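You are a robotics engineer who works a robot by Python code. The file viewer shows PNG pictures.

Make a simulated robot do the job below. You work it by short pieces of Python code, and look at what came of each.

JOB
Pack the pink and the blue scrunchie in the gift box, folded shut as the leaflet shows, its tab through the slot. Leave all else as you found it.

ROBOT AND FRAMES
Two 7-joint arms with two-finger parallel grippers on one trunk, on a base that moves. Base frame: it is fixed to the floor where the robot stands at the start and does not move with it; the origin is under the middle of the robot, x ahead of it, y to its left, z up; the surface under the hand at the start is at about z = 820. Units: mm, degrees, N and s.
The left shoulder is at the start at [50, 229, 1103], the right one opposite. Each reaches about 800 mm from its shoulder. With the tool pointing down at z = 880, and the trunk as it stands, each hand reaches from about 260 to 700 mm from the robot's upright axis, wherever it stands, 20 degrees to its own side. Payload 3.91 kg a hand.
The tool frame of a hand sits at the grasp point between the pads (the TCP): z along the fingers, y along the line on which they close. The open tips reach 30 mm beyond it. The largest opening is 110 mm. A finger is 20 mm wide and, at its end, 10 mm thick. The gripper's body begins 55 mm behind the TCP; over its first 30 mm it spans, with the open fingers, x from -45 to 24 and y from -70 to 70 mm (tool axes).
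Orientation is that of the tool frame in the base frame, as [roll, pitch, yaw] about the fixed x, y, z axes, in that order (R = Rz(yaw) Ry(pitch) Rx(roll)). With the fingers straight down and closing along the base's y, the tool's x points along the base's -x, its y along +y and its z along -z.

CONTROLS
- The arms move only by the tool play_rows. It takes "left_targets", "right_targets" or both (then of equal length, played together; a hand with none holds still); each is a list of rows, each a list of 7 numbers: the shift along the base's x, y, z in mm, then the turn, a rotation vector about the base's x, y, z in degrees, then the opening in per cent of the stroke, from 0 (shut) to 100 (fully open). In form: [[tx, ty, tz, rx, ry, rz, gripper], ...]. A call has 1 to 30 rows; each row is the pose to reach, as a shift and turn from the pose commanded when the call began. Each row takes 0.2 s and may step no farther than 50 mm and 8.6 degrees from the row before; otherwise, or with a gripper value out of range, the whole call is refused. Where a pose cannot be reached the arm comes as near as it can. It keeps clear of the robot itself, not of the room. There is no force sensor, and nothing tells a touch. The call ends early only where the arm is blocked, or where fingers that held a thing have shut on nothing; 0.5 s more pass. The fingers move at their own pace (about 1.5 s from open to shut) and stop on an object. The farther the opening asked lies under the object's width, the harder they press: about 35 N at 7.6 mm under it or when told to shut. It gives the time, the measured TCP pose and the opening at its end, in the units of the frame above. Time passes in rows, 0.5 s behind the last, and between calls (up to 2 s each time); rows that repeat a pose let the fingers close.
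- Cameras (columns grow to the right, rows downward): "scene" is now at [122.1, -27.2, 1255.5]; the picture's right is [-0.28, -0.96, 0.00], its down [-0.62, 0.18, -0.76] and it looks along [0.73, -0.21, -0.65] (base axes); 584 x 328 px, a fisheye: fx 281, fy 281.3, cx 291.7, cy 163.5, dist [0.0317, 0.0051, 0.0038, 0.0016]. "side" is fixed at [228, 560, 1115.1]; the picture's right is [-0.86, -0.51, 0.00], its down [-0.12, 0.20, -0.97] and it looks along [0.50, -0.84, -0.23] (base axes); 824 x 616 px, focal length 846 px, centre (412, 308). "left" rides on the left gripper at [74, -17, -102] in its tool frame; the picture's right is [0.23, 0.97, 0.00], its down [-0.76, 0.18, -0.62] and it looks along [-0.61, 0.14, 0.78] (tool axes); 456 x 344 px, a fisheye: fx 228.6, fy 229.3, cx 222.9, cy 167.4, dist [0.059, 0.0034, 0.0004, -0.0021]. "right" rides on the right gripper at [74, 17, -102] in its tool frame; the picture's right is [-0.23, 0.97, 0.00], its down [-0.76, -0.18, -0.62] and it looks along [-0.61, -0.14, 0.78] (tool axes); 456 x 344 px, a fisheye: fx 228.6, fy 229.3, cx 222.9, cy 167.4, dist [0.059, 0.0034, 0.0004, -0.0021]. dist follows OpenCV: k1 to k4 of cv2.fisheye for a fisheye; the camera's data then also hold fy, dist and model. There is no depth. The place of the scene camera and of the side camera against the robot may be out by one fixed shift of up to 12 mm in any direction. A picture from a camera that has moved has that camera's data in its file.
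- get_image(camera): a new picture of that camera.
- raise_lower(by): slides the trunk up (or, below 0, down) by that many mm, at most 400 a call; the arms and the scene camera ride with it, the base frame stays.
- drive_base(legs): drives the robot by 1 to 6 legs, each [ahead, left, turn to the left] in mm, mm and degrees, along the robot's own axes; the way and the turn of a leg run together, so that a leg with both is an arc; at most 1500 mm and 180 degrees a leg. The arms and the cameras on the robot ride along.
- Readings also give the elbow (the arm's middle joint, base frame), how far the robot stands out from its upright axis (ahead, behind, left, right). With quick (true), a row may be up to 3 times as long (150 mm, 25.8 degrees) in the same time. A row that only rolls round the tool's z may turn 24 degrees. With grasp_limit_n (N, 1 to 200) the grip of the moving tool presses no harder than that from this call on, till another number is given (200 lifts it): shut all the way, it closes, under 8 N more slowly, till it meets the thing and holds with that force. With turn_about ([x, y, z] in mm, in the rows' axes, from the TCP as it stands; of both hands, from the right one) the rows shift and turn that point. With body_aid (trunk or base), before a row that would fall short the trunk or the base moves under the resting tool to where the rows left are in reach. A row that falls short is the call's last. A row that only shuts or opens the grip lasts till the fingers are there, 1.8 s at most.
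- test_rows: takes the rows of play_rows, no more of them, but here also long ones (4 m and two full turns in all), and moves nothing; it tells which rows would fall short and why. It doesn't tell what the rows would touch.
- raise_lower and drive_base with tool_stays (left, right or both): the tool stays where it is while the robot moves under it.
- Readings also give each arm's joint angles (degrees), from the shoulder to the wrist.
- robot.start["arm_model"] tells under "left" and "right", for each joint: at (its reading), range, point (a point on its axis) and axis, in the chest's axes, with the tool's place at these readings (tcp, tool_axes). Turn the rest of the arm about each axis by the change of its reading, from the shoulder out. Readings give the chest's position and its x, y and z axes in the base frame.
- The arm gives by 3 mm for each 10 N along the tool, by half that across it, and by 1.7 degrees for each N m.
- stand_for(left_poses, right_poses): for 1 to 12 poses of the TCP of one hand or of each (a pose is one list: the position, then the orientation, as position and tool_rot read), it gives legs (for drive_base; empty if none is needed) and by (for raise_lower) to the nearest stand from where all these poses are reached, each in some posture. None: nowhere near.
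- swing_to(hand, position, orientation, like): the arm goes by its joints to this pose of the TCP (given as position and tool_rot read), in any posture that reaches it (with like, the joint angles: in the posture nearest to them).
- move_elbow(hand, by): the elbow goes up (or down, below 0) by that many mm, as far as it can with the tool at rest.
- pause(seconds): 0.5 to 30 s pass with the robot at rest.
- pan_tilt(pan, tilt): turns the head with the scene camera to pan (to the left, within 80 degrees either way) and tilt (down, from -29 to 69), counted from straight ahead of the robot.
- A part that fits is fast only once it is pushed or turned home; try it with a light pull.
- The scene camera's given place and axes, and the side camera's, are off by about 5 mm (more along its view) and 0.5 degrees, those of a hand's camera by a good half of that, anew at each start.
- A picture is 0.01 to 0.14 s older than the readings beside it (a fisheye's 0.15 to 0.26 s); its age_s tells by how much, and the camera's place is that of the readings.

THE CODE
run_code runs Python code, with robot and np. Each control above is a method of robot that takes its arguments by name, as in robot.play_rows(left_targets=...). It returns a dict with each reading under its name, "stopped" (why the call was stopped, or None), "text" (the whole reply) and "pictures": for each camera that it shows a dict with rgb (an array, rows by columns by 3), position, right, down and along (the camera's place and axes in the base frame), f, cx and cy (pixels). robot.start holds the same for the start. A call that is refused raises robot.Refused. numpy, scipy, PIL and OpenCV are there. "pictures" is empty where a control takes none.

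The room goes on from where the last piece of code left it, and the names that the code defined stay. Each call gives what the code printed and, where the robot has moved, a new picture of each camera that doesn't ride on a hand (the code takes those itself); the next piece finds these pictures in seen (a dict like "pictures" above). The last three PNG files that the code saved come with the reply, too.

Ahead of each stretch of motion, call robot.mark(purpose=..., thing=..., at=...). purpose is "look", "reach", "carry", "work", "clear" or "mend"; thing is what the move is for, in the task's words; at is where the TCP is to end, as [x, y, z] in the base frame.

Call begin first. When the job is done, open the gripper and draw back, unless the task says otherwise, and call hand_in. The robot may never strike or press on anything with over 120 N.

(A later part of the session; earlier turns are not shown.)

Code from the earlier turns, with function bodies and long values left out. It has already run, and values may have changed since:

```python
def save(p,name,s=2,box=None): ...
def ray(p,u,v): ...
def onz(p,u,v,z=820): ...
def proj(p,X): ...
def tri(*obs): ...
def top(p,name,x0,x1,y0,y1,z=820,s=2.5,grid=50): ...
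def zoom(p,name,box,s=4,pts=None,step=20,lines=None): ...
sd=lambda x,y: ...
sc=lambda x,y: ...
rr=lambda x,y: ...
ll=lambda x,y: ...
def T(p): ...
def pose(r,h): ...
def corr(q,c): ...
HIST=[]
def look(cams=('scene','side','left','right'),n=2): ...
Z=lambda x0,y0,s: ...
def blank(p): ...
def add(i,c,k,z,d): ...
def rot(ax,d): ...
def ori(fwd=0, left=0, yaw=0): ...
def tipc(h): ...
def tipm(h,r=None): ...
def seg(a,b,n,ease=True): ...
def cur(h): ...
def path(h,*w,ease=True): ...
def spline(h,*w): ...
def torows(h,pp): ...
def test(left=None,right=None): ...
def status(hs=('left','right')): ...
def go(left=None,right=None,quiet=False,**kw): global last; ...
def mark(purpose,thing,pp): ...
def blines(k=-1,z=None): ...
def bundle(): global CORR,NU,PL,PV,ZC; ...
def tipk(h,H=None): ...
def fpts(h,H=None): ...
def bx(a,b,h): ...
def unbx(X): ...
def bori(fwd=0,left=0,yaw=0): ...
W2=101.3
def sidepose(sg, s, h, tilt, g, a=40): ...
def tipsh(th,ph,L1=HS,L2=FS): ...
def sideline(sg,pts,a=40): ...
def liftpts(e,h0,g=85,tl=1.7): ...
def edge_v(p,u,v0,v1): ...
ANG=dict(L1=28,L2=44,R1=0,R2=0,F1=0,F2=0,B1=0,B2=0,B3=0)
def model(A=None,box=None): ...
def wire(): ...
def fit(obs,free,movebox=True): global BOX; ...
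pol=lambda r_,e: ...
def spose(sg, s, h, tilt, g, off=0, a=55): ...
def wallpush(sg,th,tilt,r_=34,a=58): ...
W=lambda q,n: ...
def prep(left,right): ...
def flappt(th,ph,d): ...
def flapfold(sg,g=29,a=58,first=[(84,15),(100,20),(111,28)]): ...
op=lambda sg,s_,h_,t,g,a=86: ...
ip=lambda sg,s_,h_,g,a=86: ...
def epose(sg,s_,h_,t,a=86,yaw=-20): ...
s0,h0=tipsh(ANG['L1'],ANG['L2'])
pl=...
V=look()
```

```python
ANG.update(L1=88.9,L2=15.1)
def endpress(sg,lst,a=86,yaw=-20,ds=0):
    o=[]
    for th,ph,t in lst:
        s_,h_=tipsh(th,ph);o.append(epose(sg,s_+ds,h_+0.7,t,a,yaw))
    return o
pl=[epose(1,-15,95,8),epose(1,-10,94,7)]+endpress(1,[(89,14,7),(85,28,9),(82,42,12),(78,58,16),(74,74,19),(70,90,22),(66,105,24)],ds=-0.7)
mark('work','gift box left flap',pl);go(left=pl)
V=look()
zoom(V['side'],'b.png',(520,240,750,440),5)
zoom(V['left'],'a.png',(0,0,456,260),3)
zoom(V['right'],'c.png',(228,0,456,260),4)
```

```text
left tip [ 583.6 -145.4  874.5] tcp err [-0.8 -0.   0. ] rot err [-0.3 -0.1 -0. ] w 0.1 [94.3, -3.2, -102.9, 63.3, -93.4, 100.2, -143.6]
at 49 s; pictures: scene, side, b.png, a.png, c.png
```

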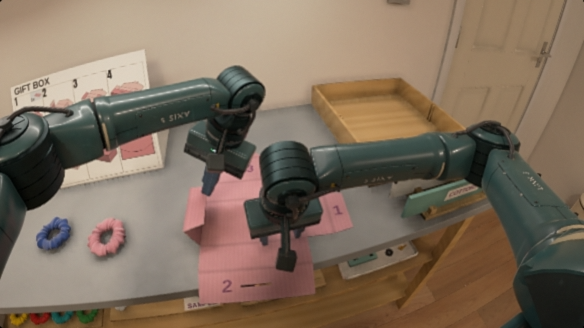

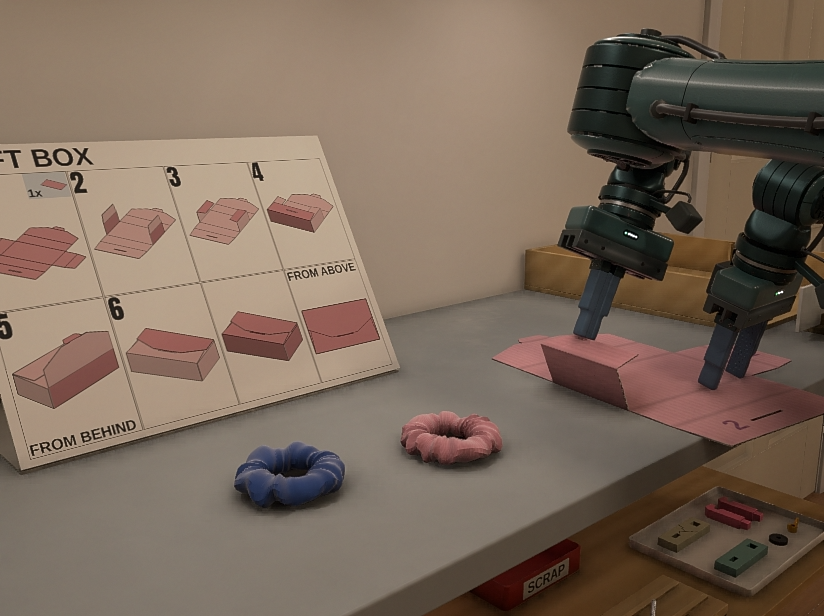

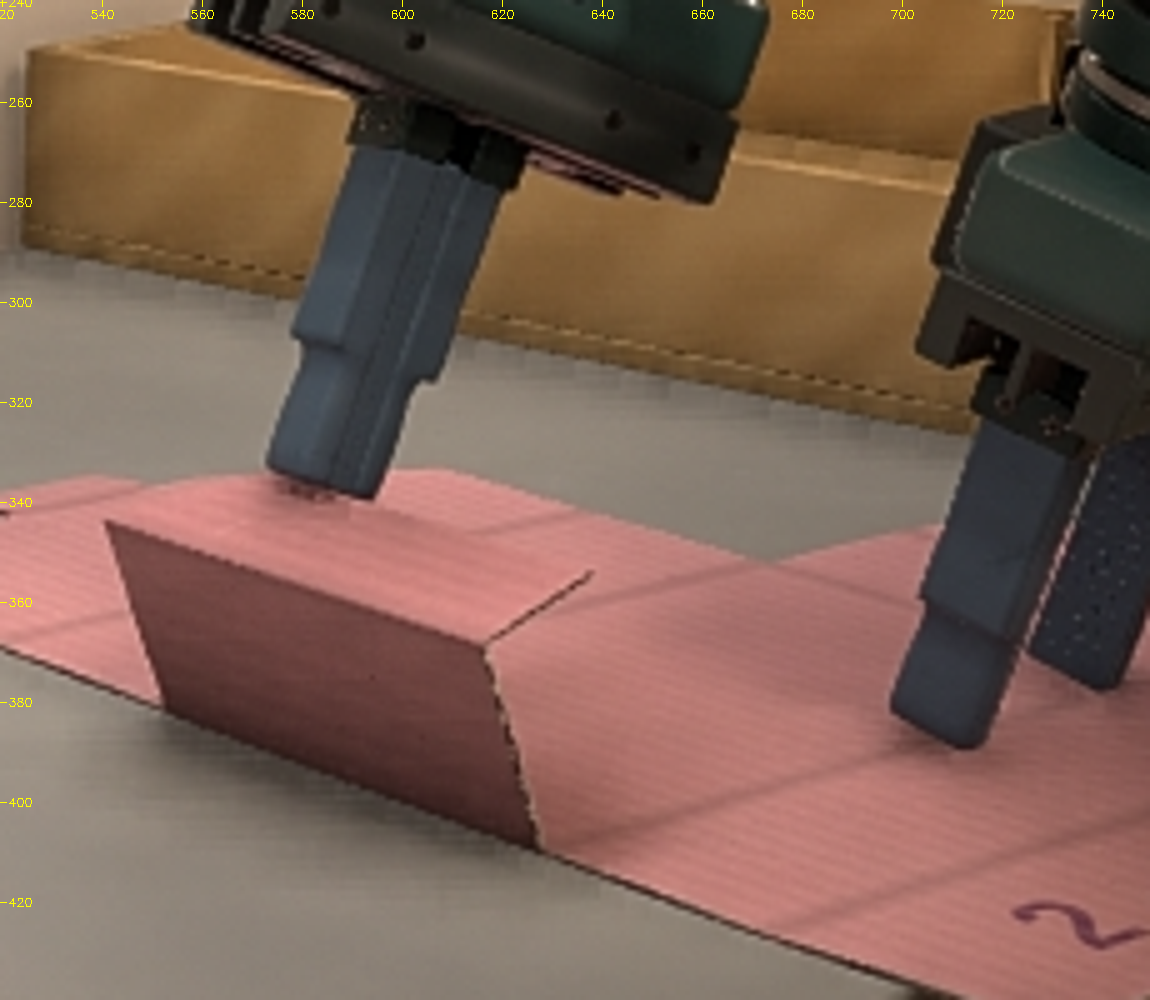

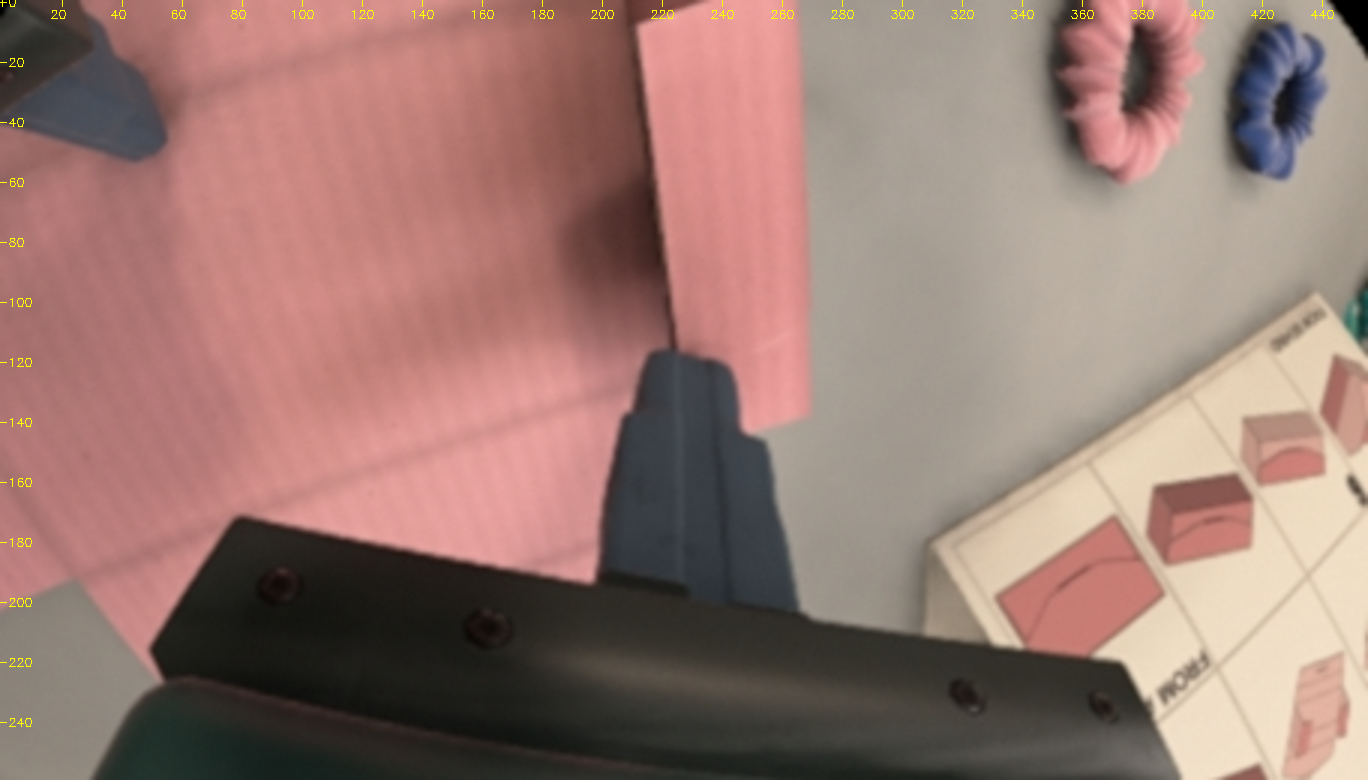

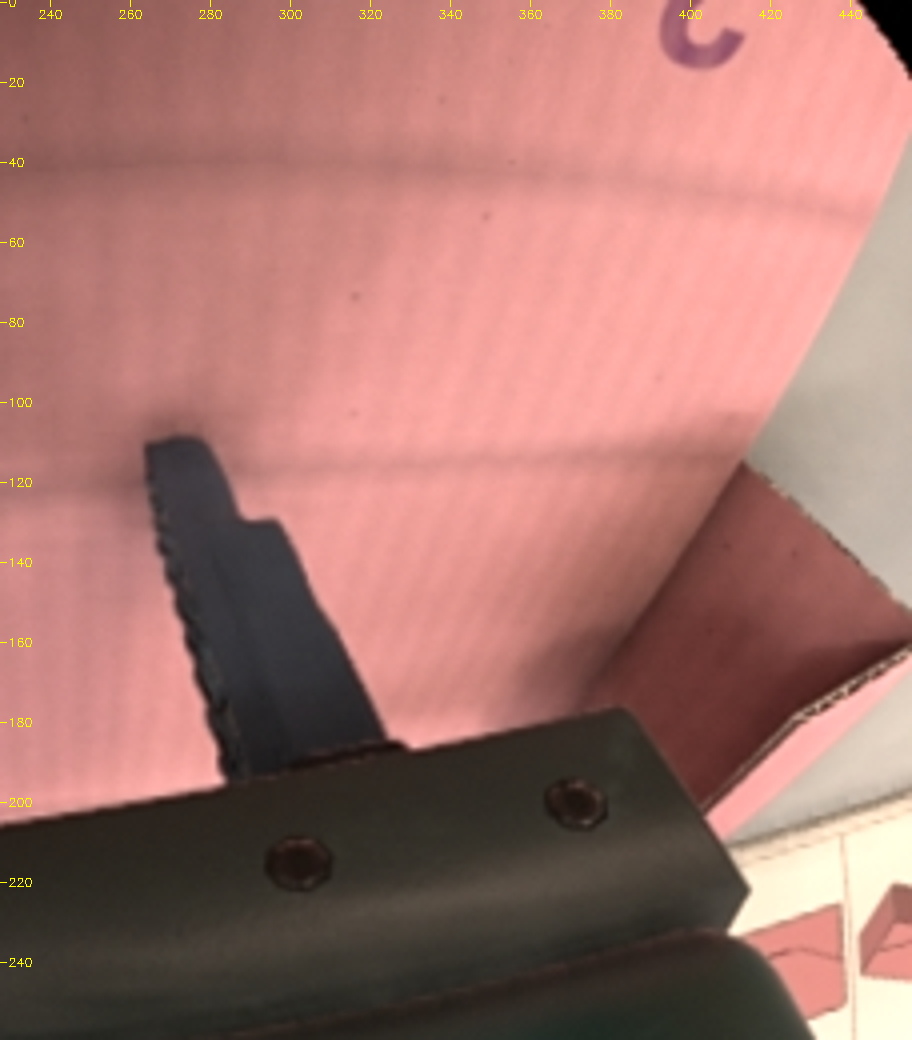

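```python
pl=endpress(1,[(61,120,26),(56,135,27),(51,148,28),(46,158,28),(41,165,28),(37,170,28)],ds=-0.7)
mark('work','gift box left flap',pl);go(left=pl)
V=look(('side','right'))
zoom(V['side'],'c.png',(520,280,750,440),5)
pl=endpress(1,[(45,160,27),(58,142,24),(70,120,19),(81,98,14),(88,80,8)],ds=-0.7)+[epose(1,-40,72,3,80,-14),epose(1,-42,82,0,70,-8)]
mark('clear','gift box left flap',pl);go(left=pl)
V=look()
zoom(V['side'],'b.png',(520,280,750,440),5)
zoom(V['left'],'a.png',(0,0,456,260),3)
```

```text
left tip [ 587.5 -121.8  834.7] tcp err [-0.6 -0.3  0.7] rot err [-0.3 -0.2 -0.1] w 0.1 [91.0, -2.5, -107.2, 63.4, -96.6, 98.2, -143.3]
left tip [ 565.7 -166.4  903.1] tcp err [ 0.2 -0.9  0.7] rot err [-0.1 -0.3  0.1] w 0.1 [93.6, 10.7, -91.6, 77.6, -86.7, 89.6, -129.9]
at 53 s; pictures: scene, side, c.png, b.png, a.png
```

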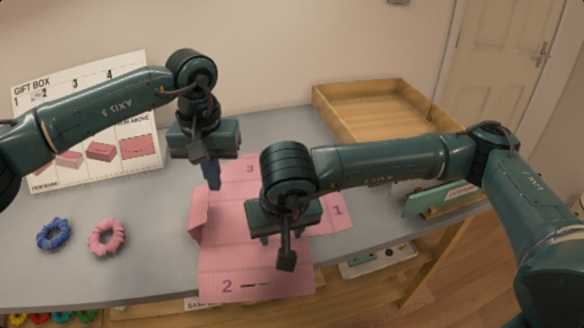

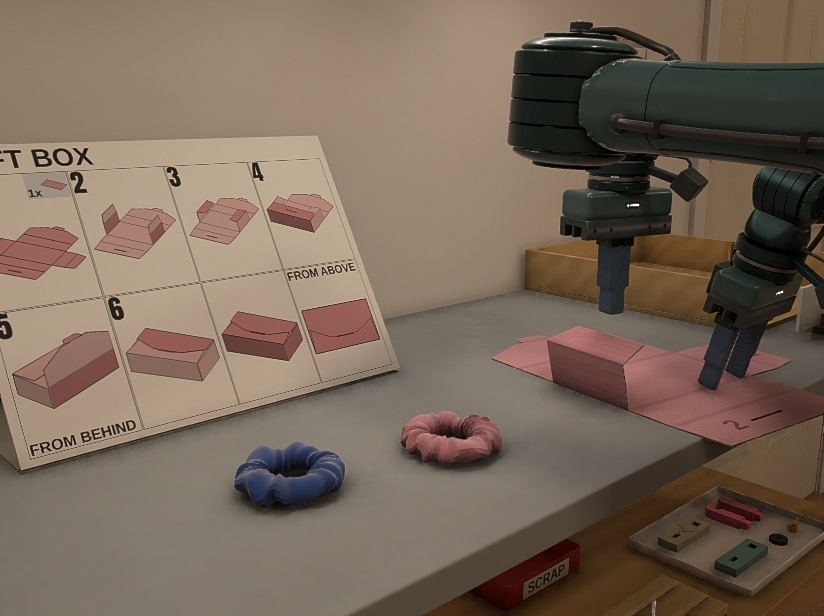

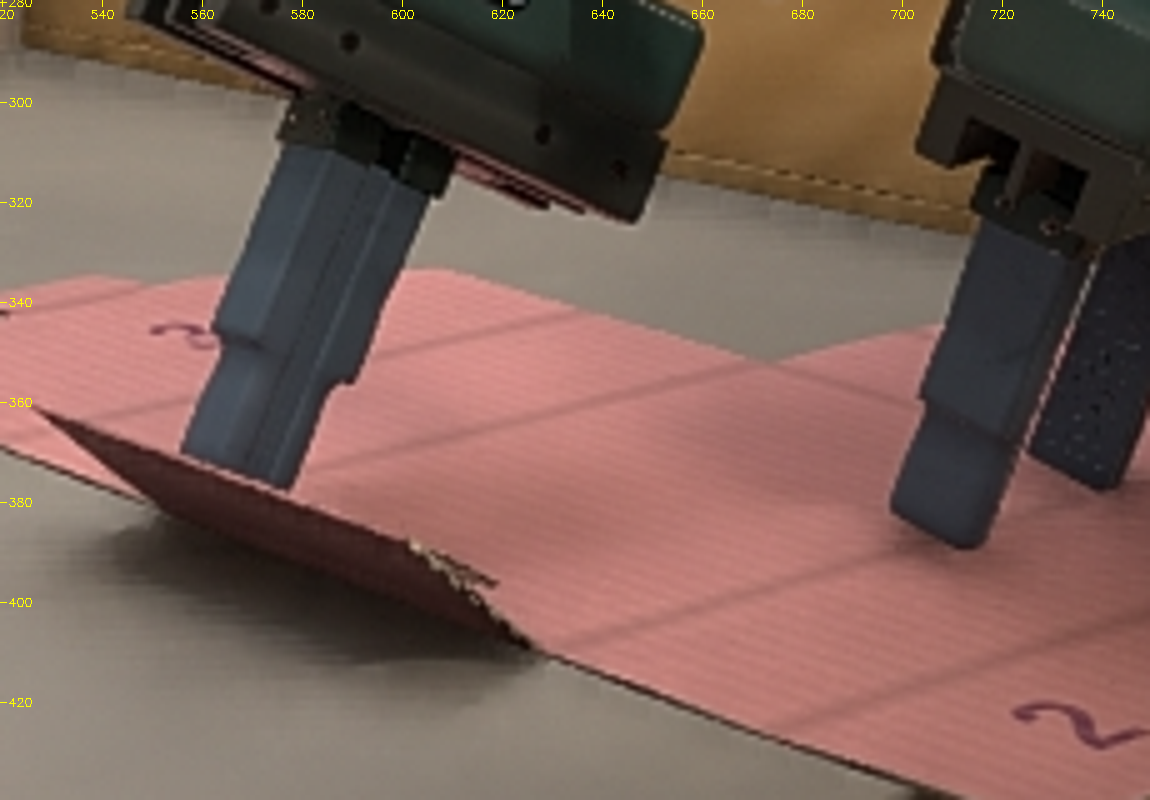

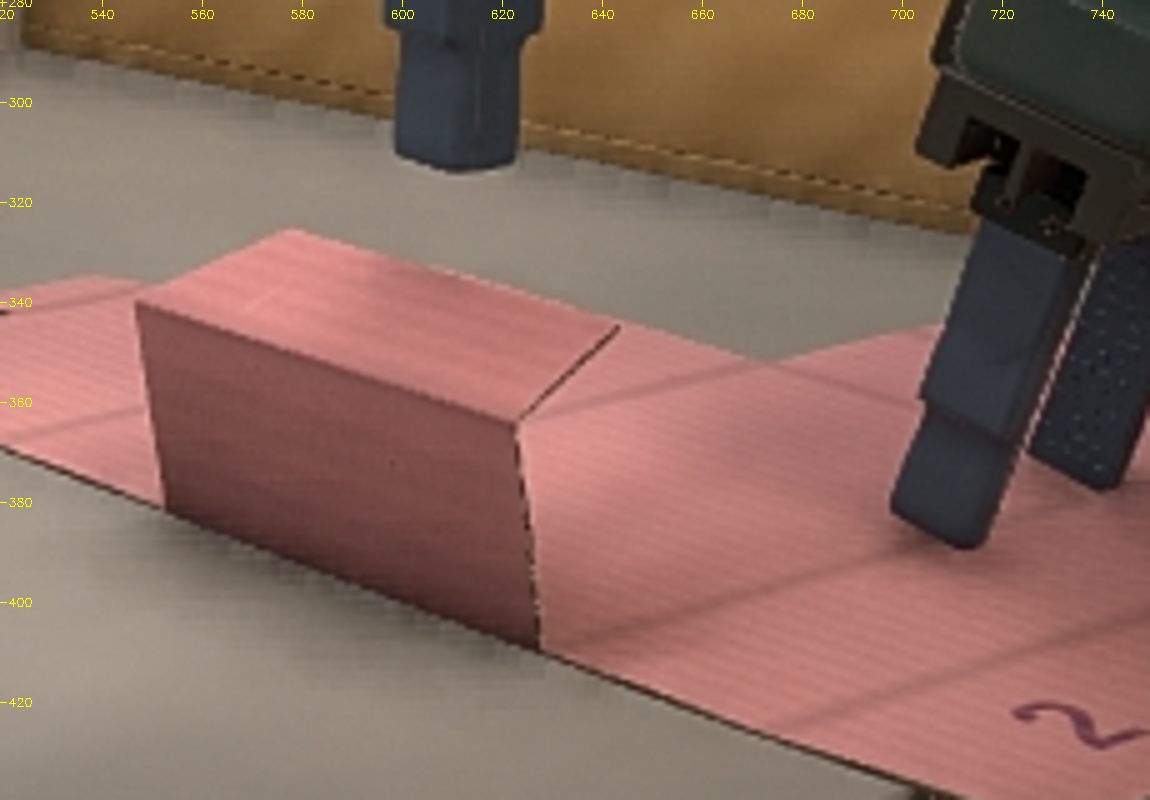

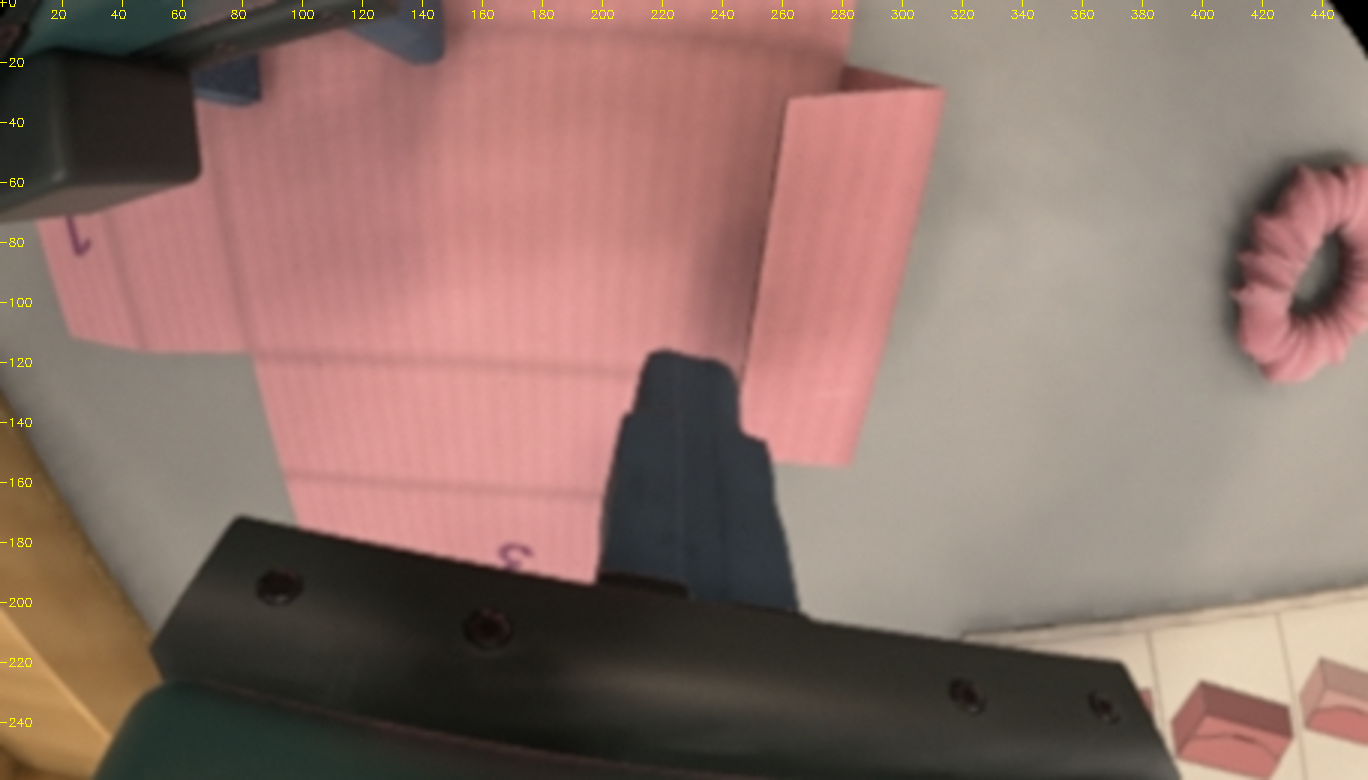

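```python
ANG.update(L1=35,L2=165)
fit([(corr(HIST[-2]['side'],'side'),Z(520,280,5),dict(Lf_f=(497,583),Lw_f=(408,540),Lw_b=(34,406)))],['L1','L2'],False)
ANG.update(L1=75,L2=85)
fit([(V['side'],Z(520,280,5),dict(Lf_f=(620,325),Lw_f=(516,423),Lw_b=(135,301),Lf_b=(291,229))),(V['left'],Z(0,0,3),dict(Lf_f=(789,99),Lw_f=(943,87),Lw_b=(852,466)))],['L1','L2'],False)
print({k:unbx(model()[k]).round(1) for k in('Lw_f','Lf_f')})
V2=look(('side',));zoom(V2['side'],'b.png',(520,280,750,440),5,lines=wire())
```

```text
[ 487.4 -214.    -8.3] {'L1': 36.5, 'L2': 170.4, 'R1': 0.0, 'R2': 0.0, 'F1': 0.0, 'F2': 0.0, 'B1': 0.0, 'B2': 0.0, 'B3': 0.0}
{'0Lf_f': (0.8, 0.2), '0Lw_f': (0.3, 0.3), '0Lw_b': (-0.1, -0.1)}
[ 487.4 -214.    -8.3] {'L1': 75.2, 'L2': 87.3, 'R1': 0.0, 'R2': 0.0, 'F1': 0.0, 'F2': 0.0, 'B1': 0.0, 'B2': 0.0, 'B3': 0.0}
{'0Lf_f': (-0.1, 0.2), '0Lw_f': (-0.1, -0.0), '0Lw_b': (-0.2, -0.2), '0Lf_b': (-0.7, 0.1), '1Lf_f': (-0.1, 1.0), '1Lw_f': (0.1, 1.9), '1Lw_b': (-1.7, 0.3)}
{'Lw_f': array([  0.6, 114.5,  50.7]), 'Lf_f': array([ 8.3, 76.4, 62.7])}
at 53 s; pictures: b.png
```

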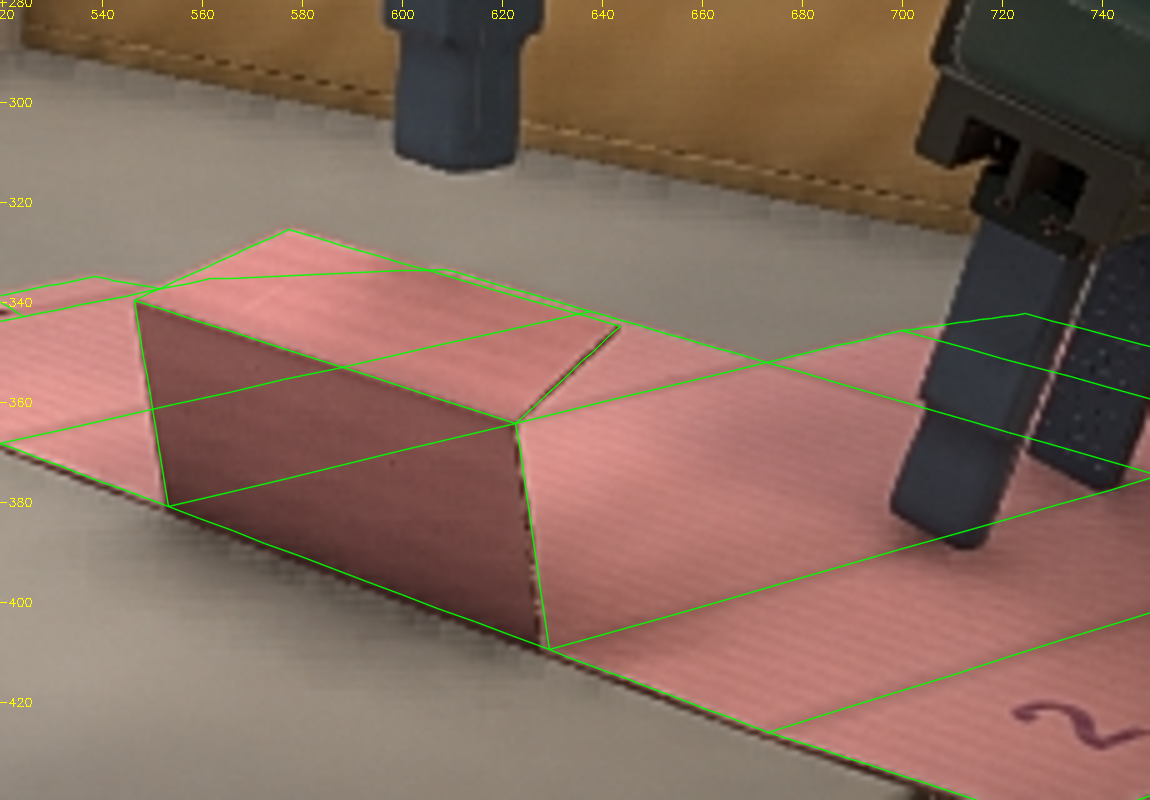

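```python
for g_,da in((110,0),(85,0),(85,-25)):
    q=(bx(270-g_/2+da,0,0),bori(-1.2,0,-90),g_)
    print(g_,da);test(right=path('right',(bx(100,-50,120),bori(5,0,-45),g_,3),W(q,3)))
```

```text
110 0
right hand would fall short: row 7, 8, 9, 10, 11, 12, 13, 14 (row 7: the arm would meet the other arm; short by 7.0 mm and 3.0 degrees; another posture of the arm reaches the last pose; with body_aid the robot looks for a place from which the rows are in reach)
85 0
right hand would fall short: row 7, 8, 9, 10, 11, 12, 13, 14 (row 7: the arm would meet the other arm; short by 7.0 mm and 3.0 degrees; no clear posture reaches the last pose from here; it does with the base 100.0 mm ahead and 0.0 to the left; it does with the tool turned by [10.0, -28.0, 0.0] degrees about the base axes; with body_aid the robot looks for a place from which the rows are in reach)
85 -25
right hand would fall short: row 7, 8, 9, 10, 11, 12, 13, 14 (row 7: the arm would meet the other arm; short by 7.0 mm and 3.0 degrees; another posture of the arm reaches the last pose; with body_aid the robot looks for a place from which the rows are in reach)
at 53 s; pictures: scene, side
```

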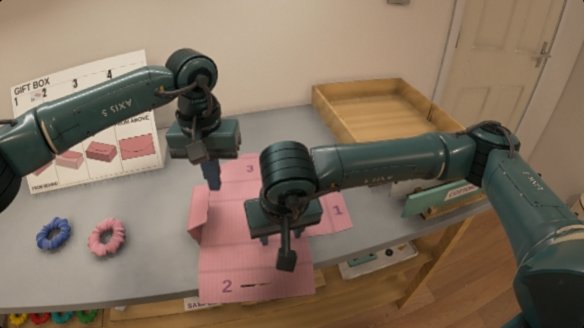

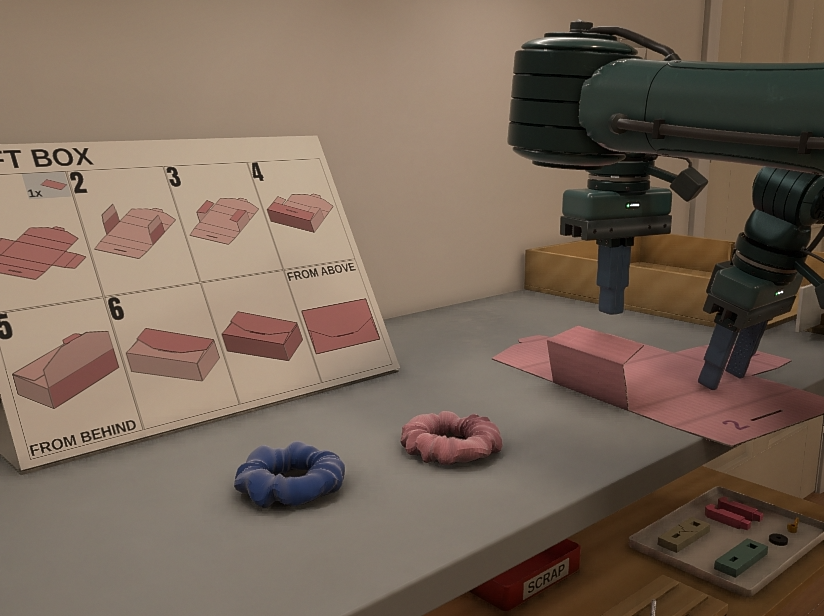

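```python
pl=spline('left',W(spose(1,5,78,8,0,0,52),3),W(spose(1,32,56,18,0,0,36),2),W(spose(1,22,38,22,0,0,30),2),W(spose(1,-15,31,24,0,0,30),4),W(spose(1,12,38,20,0,0,24),3),W(spose(1,16,38,14,4,0,0),2))
mark('work','gift box left wall',pl);go(left=pl)
# swap the hands
pl=spline('left',(bx(-26,100,34),bori(8,-6),25,3),(bx(-24,62,22),bori(15),50,4),(bx(0,52,12),bori(15),50,3),(bx(3,52,2.2),bori(15),50,3))
q=sidepose(-1,100,30,1.2,85,a=15)
pr=spline('right',(tipc('right')+[0,-4,22],None,52,2),W(q,7))
test(left=pl,right=pr)
mark('reach','gift box',pl);go(left=pl,right=pr)
V=look()
zoom(V['side'],'b.png',(520,280,824,460),4)
zoom(V['left'],'a.png',(0,0,456,260),3)
```

```text
left tip [503.5 -98.5 858.1] tcp err [-1.1 -0.4 -0.3] rot err [-0.1 -0.3  0. ] w 4.1 [85.0, 35.2, -89.8, 103.7, -87.4, 76.1, -121.1]
every row is in reach
left tip [ 498.5 -163.2  826. ] tcp err [ 0.5 -0.   3.4] rot err [-0.3 -0.2 -0. ] w 50.7 [88.1, 18.2, -99.7, 107.5, -110.1, 78.6, -96.1]
right tip [ 478.1 -371.3  850.8] tcp err [-1.1  2.  -0.5] rot err [-0.  -0.   0.1] w 86.1 [76.7, 53.1, -79.8, 115.6, -96.9, 91.8, -109.7]
at 60 s; pictures: scene, side, b.png, a.png
```

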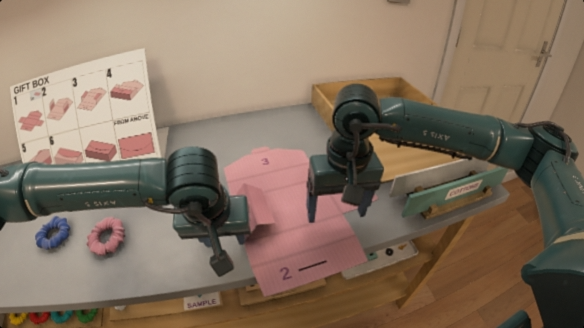

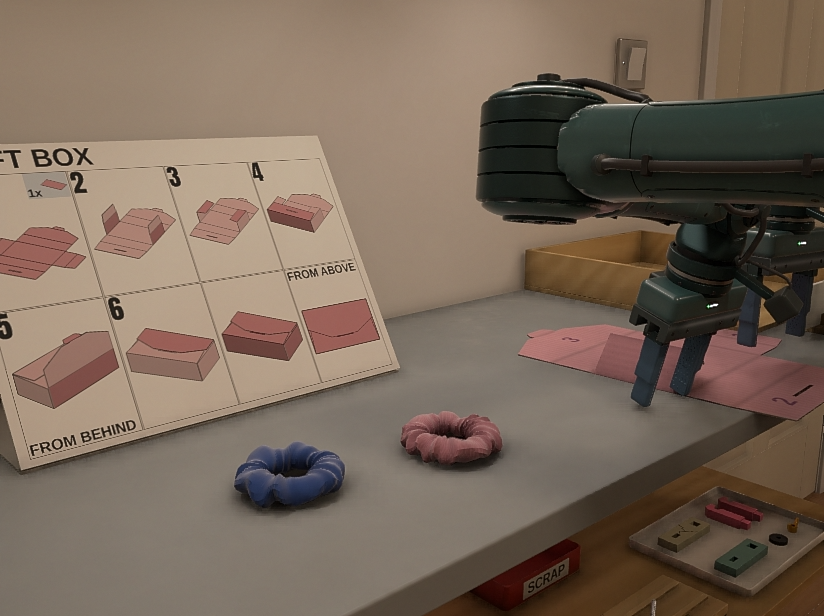

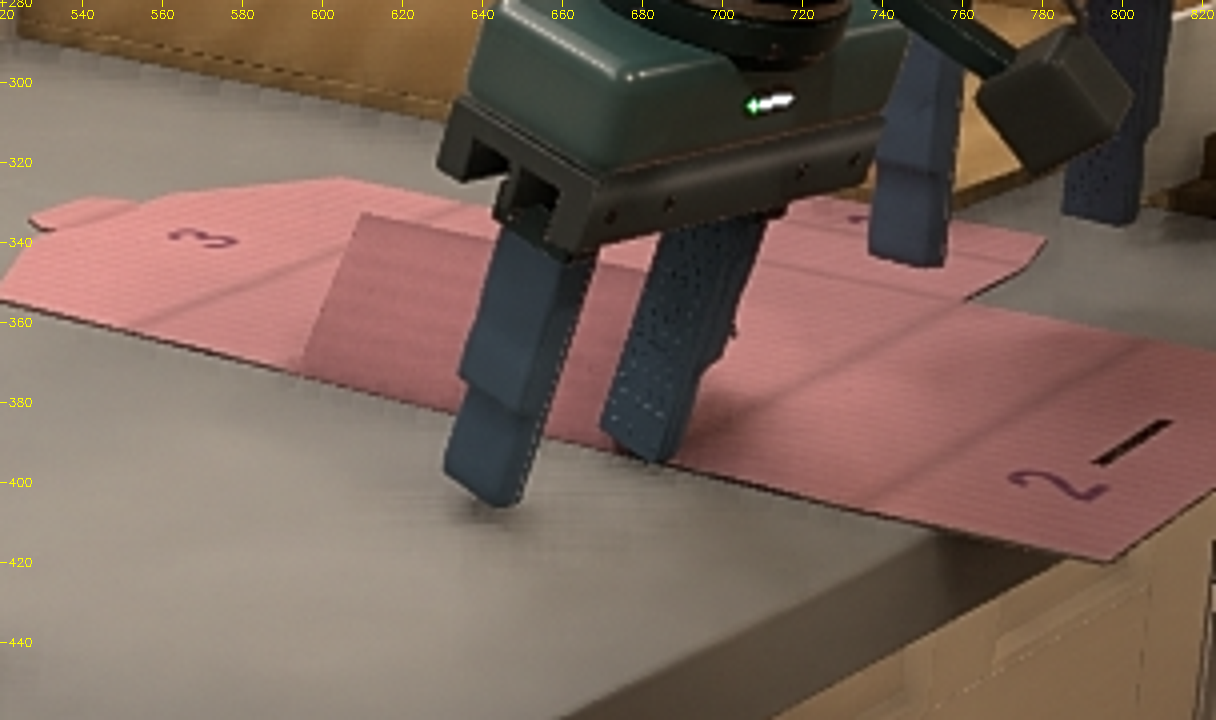

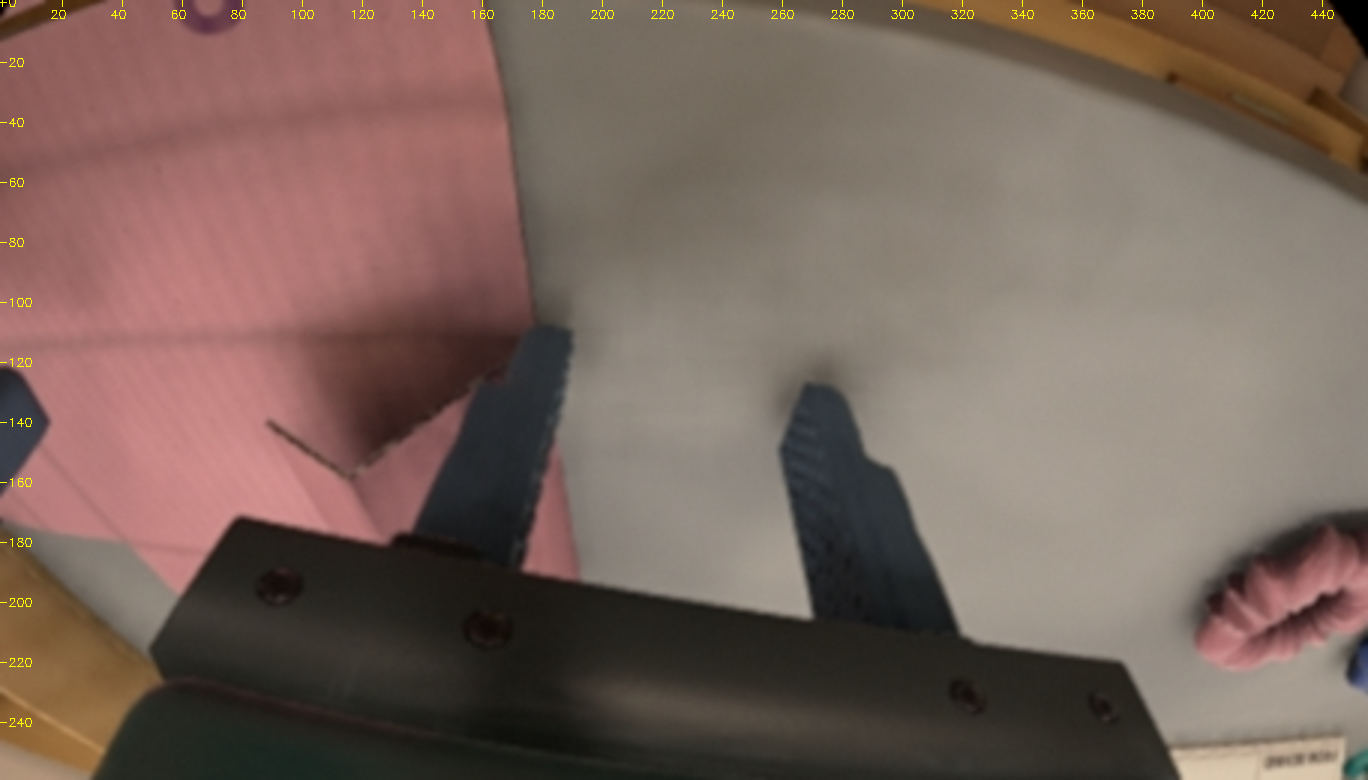

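```python
BOX=[505,-295,9];ANG.update(L1=108,L2=87)
fit([(V['side'],Z(520,280,4),dict(Lw_b=(362,213),B_bl=(300,375),Rf_f=(1047,238),Rw_f=(1027,268),B_fr=(965,300),F_l=(1113,560),Lid_r=(345,178),s_l=(1097,465),s_r=(1168,421))),(V['left'],Z(0,0,3),dict(Lf_f=(267,422),Lw_f=(352,476),Fw_l=(507,101)))],['L1','L2'])
print({k:v.round(0) for k,v in model().items() if k in('Rf_f','Rf_b','B_fl','F_l','F_r','Lw_f')})
print([unbx(p).round(1) for p in fpts('left')],[unbx(p).round(1) for p in fpts('right')])
zoom(V['right'],'a.png',(0,0,456,260),3,lines=wire())
zoom(V['scene'],'b.png',(170,110,430,310),5,lines=wire())
```

```text
[ 495.8 -296.4    3.6] {'L1': 125.3, 'L2': 86.4, 'R1': 0.0, 'R2': 0.0, 'F1': 0.0, 'F2': 0.0, 'B1': 0.0, 'B2': 0.0, 'B3': 0.0}
{'0Lw_b': (-0.7, -0.7), '0B_bl': (-1.4, -1.0), '0Rf_f': (0.9, 0.3), '0Rw_f': (-0.1, 0.0), '0B_fr': (-0.6, 0.5), '0F_l': (-1.3, 0.5), '0Lid_r': (-0.5, 0.2), '0s_l': (-0.1, 0.6), '0s_r': (0.1, 0.1), '1Lf_f': (-0.4, -0.5), '1Lw_f': (-0.4, 0.6), '1Fw_l': (-0.3, -2.7)}
{'B_fl': array([ 489., -195.,  821.]), 'Lw_f': array([ 492., -225.,  863.]), 'F_l': array([ 375., -209.,  821.]), 'Rf_f': array([ 516., -489.,  821.]), 'Rf_b': array([ 610., -483.,  821.]), 'F_r': array([ 387., -399.,  821.])}
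[array([ 15.1, 106.2,   8.6]), array([ 25.6, 155.8,   8.4]), array([ -3.8, 110.1,   3.4]), array([  6.7, 159.7,   3.2])] [array([ -20. , -119. ,   29.2]), array([ -2.3, -34.8,  30.9]), array([ -39.6, -114.9,   29.2]), array([-21.9, -30.7,  30.9])]
at 60 s; pictures: a.png, b.png
```

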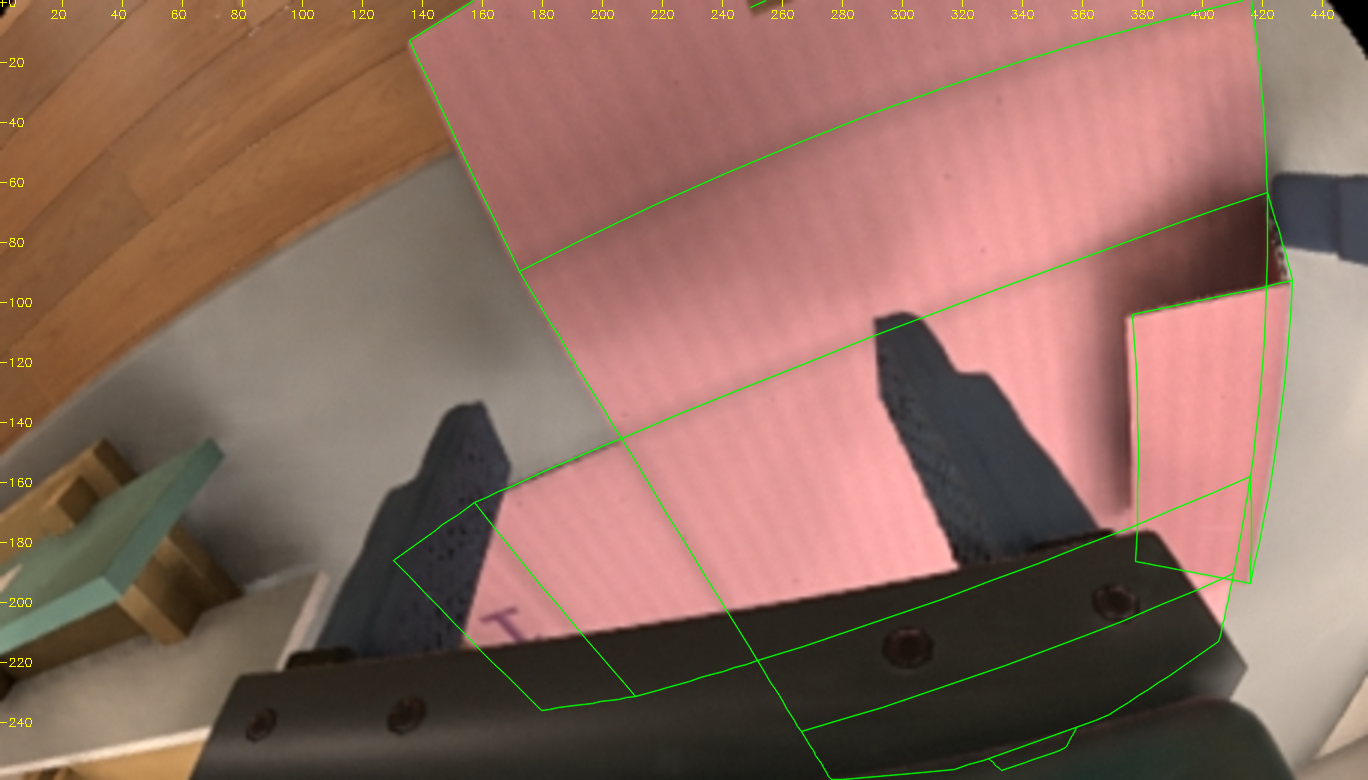

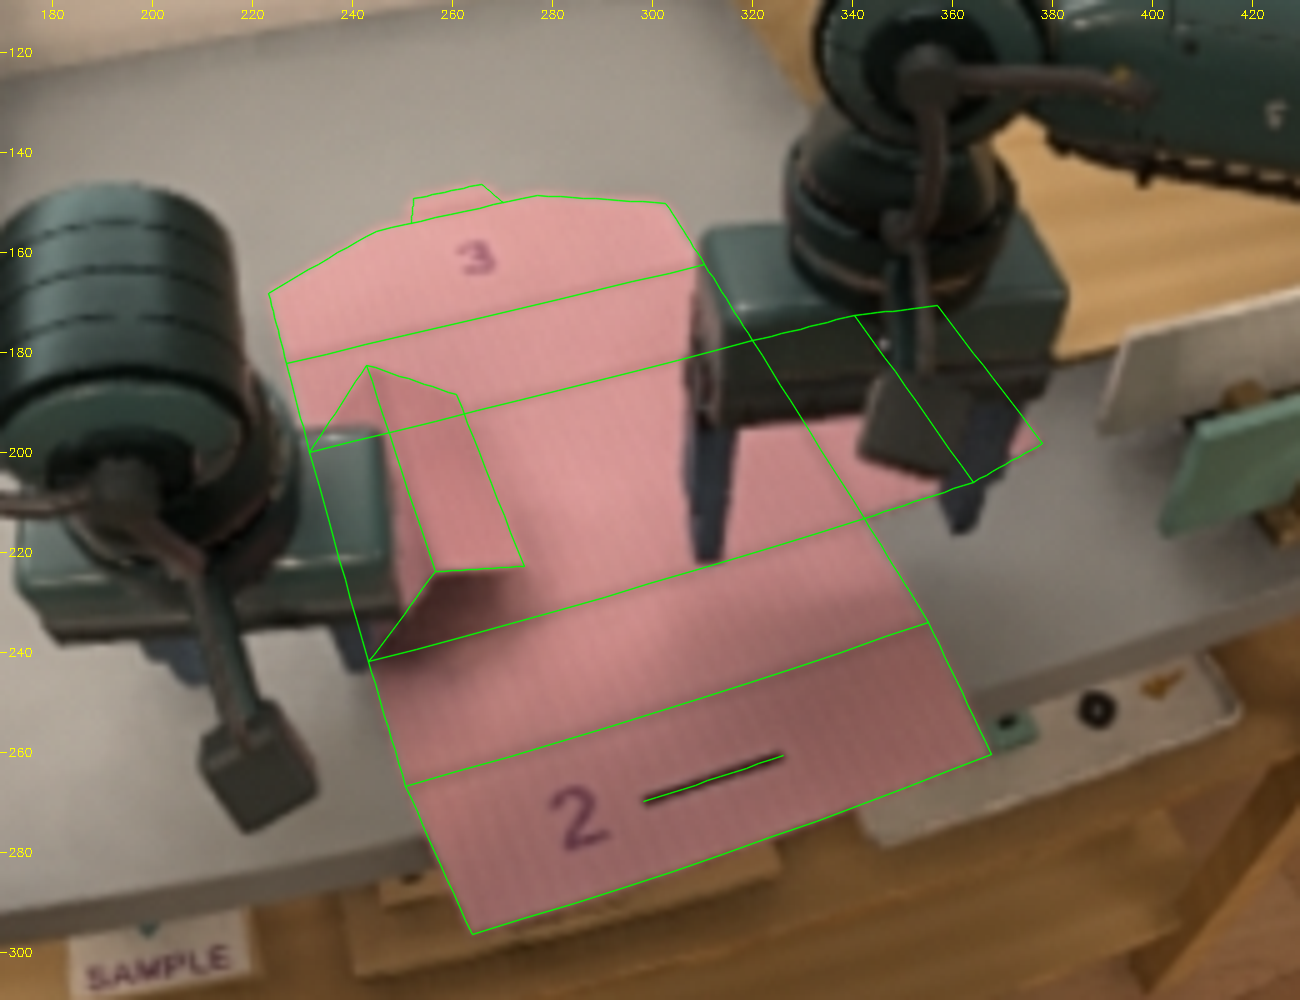

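```python
print(np.abs(HIST[1]['side']['rgb'][235:285,520:600].astype(float)-V['side']['rgb'][235:285,520:600]).mean())
pl=spline('left',(bx(4,147,20),None,50,3),(bx(-44,138,24),bori(15,0,-6),50,3),(bx(-46,60,20),bori(15),50,4),(bx(-22,45,14),bori(15),50,2))
pr=spline('right',(bx(45,-118,45),bori(0,1.2),85,8))
mark('mend','gift box',pl);go(left=pl,right=pr)
V=look();ANG.update(L1=90)
zoom(V['left'],'a.png',(0,0,456,260),3,lines=wire())
```

```text
1.1310833333333334
left tip [ 471.8 -253.9  835.2] tcp err [ 0.7 -1.1  0.8] rot err [ 0.2 -0.2 -0.1] w 50.5 [87.7, -0.7, -97.6, 95.8, -108.0, 85.8, -78.6]
right tip [ 547.9 -410.   865.7] tcp err [-0.2  1.3  0.3] rot err [-0.   0.1 -0.3] w 86.1 [79.4, 50.5, -78.6, 98.6, -95.2, 93.3, -135.7]
at 62 s; pictures: scene, side, a.png
```

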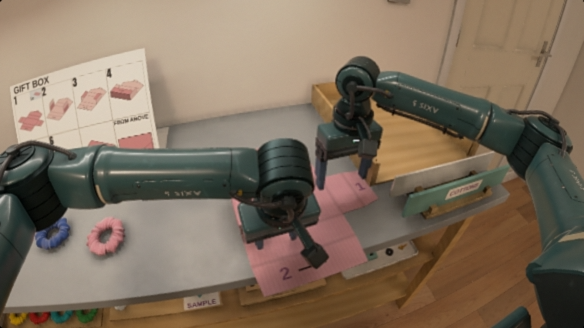

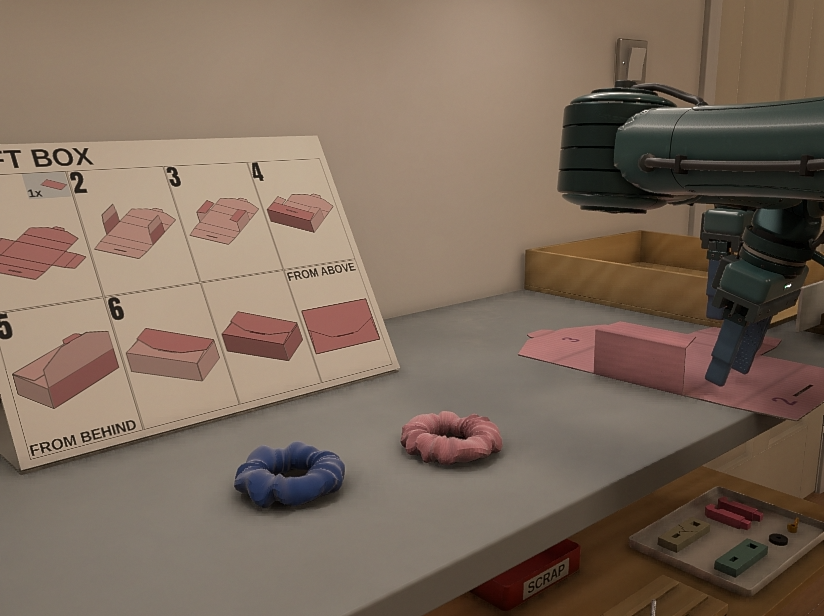

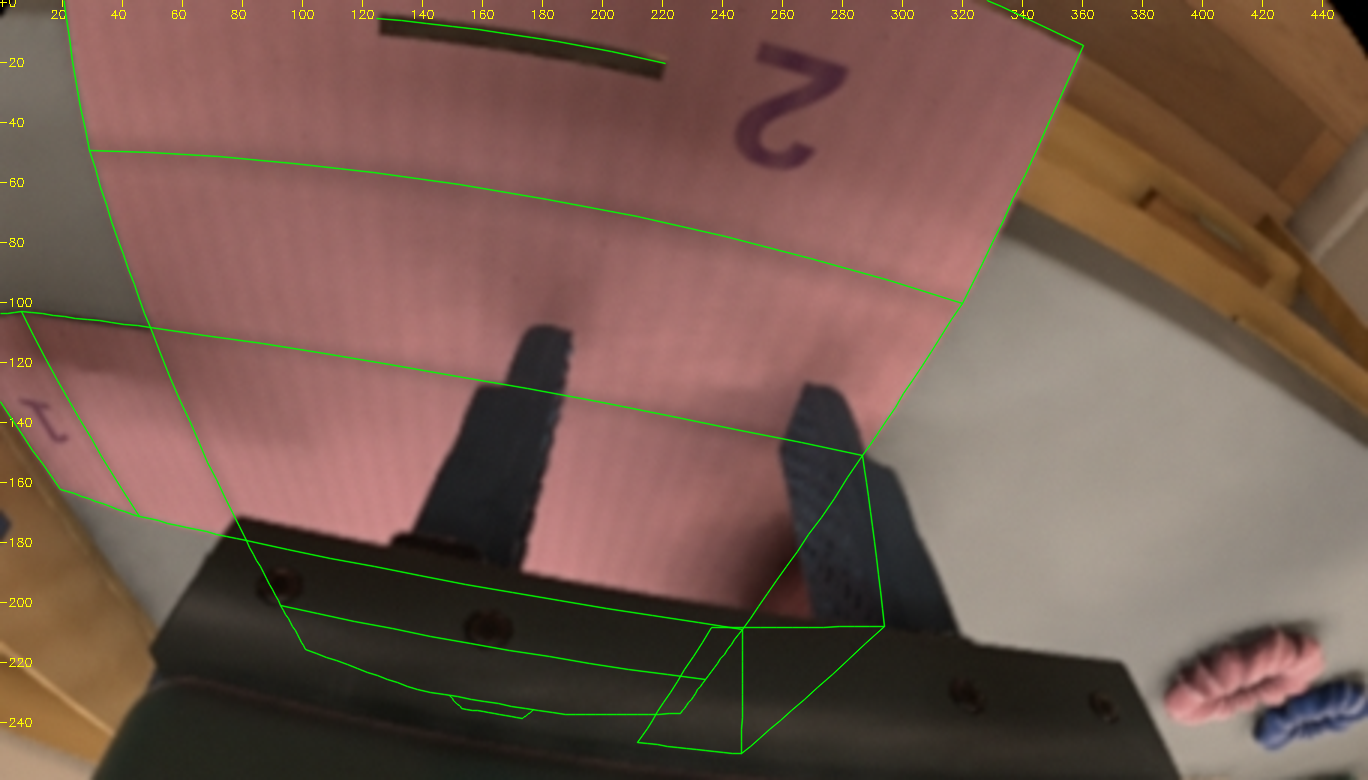

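```python
z_=Z(0,0,3);print([unbx(onz(V['left'],*z_(*p),821.5)).round(1) for p in((379,15),(380,34),(666,56),(662,81),(520,31),(519,50),(1083,46))])
p0=bx(2,38,3.2)
pl=spline('left',(p0+[0,0,5],None,50,2),(p0,None,50,2))
pl+=path(pl[-1],(p0+[-41,95,0],ori(15,0,1),50,9))
pr=path('right',(None,None,85,4),([500,-365,858],ori(0,1.2),85,9))
mark('mend','gift box',pl);go(left=pl,right=pr)
V=look();BOX=[460,-212,0]
zoom(V['left'],'a.png',(0,0,456,260),3)
zoom(V['right'],'b.png',(0,0,456,260),3)
zoom(V['side'],'c.png',(480,280,824,470),4)
```

```text
[array([-87.8, -25.4,   1.1]), array([-84.2, -25.3,   1.1]), array([-88.5,  26.1,   1.1]), array([-83.8,  26.5,   1.1]), array([-88. ,   0.5,   1.1]), array([-84.5,   0.7,   1.1]), array([-115.1,   95.2,    1.1])]
left tip [ 454.6 -163.9  824.9] tcp err [ 0.  -0.5  1.2] rot err [ 0.1 -0.3  0.1] w 50.6 [88.3, 16.2, -100.5, 114.5, -111.3, 83.4, -78.1]
right tip [ 500.8 -365.   856.3] tcp err [ 0.6  0.  -1.7] rot err [-0.1 -0.3  0.3] w 86.1 [77.6, 49.6, -79.1, 110.6, -96.6, 93.0, -119.9]
at 65 s; pictures: scene, side, a.png, b.png, c.png
```

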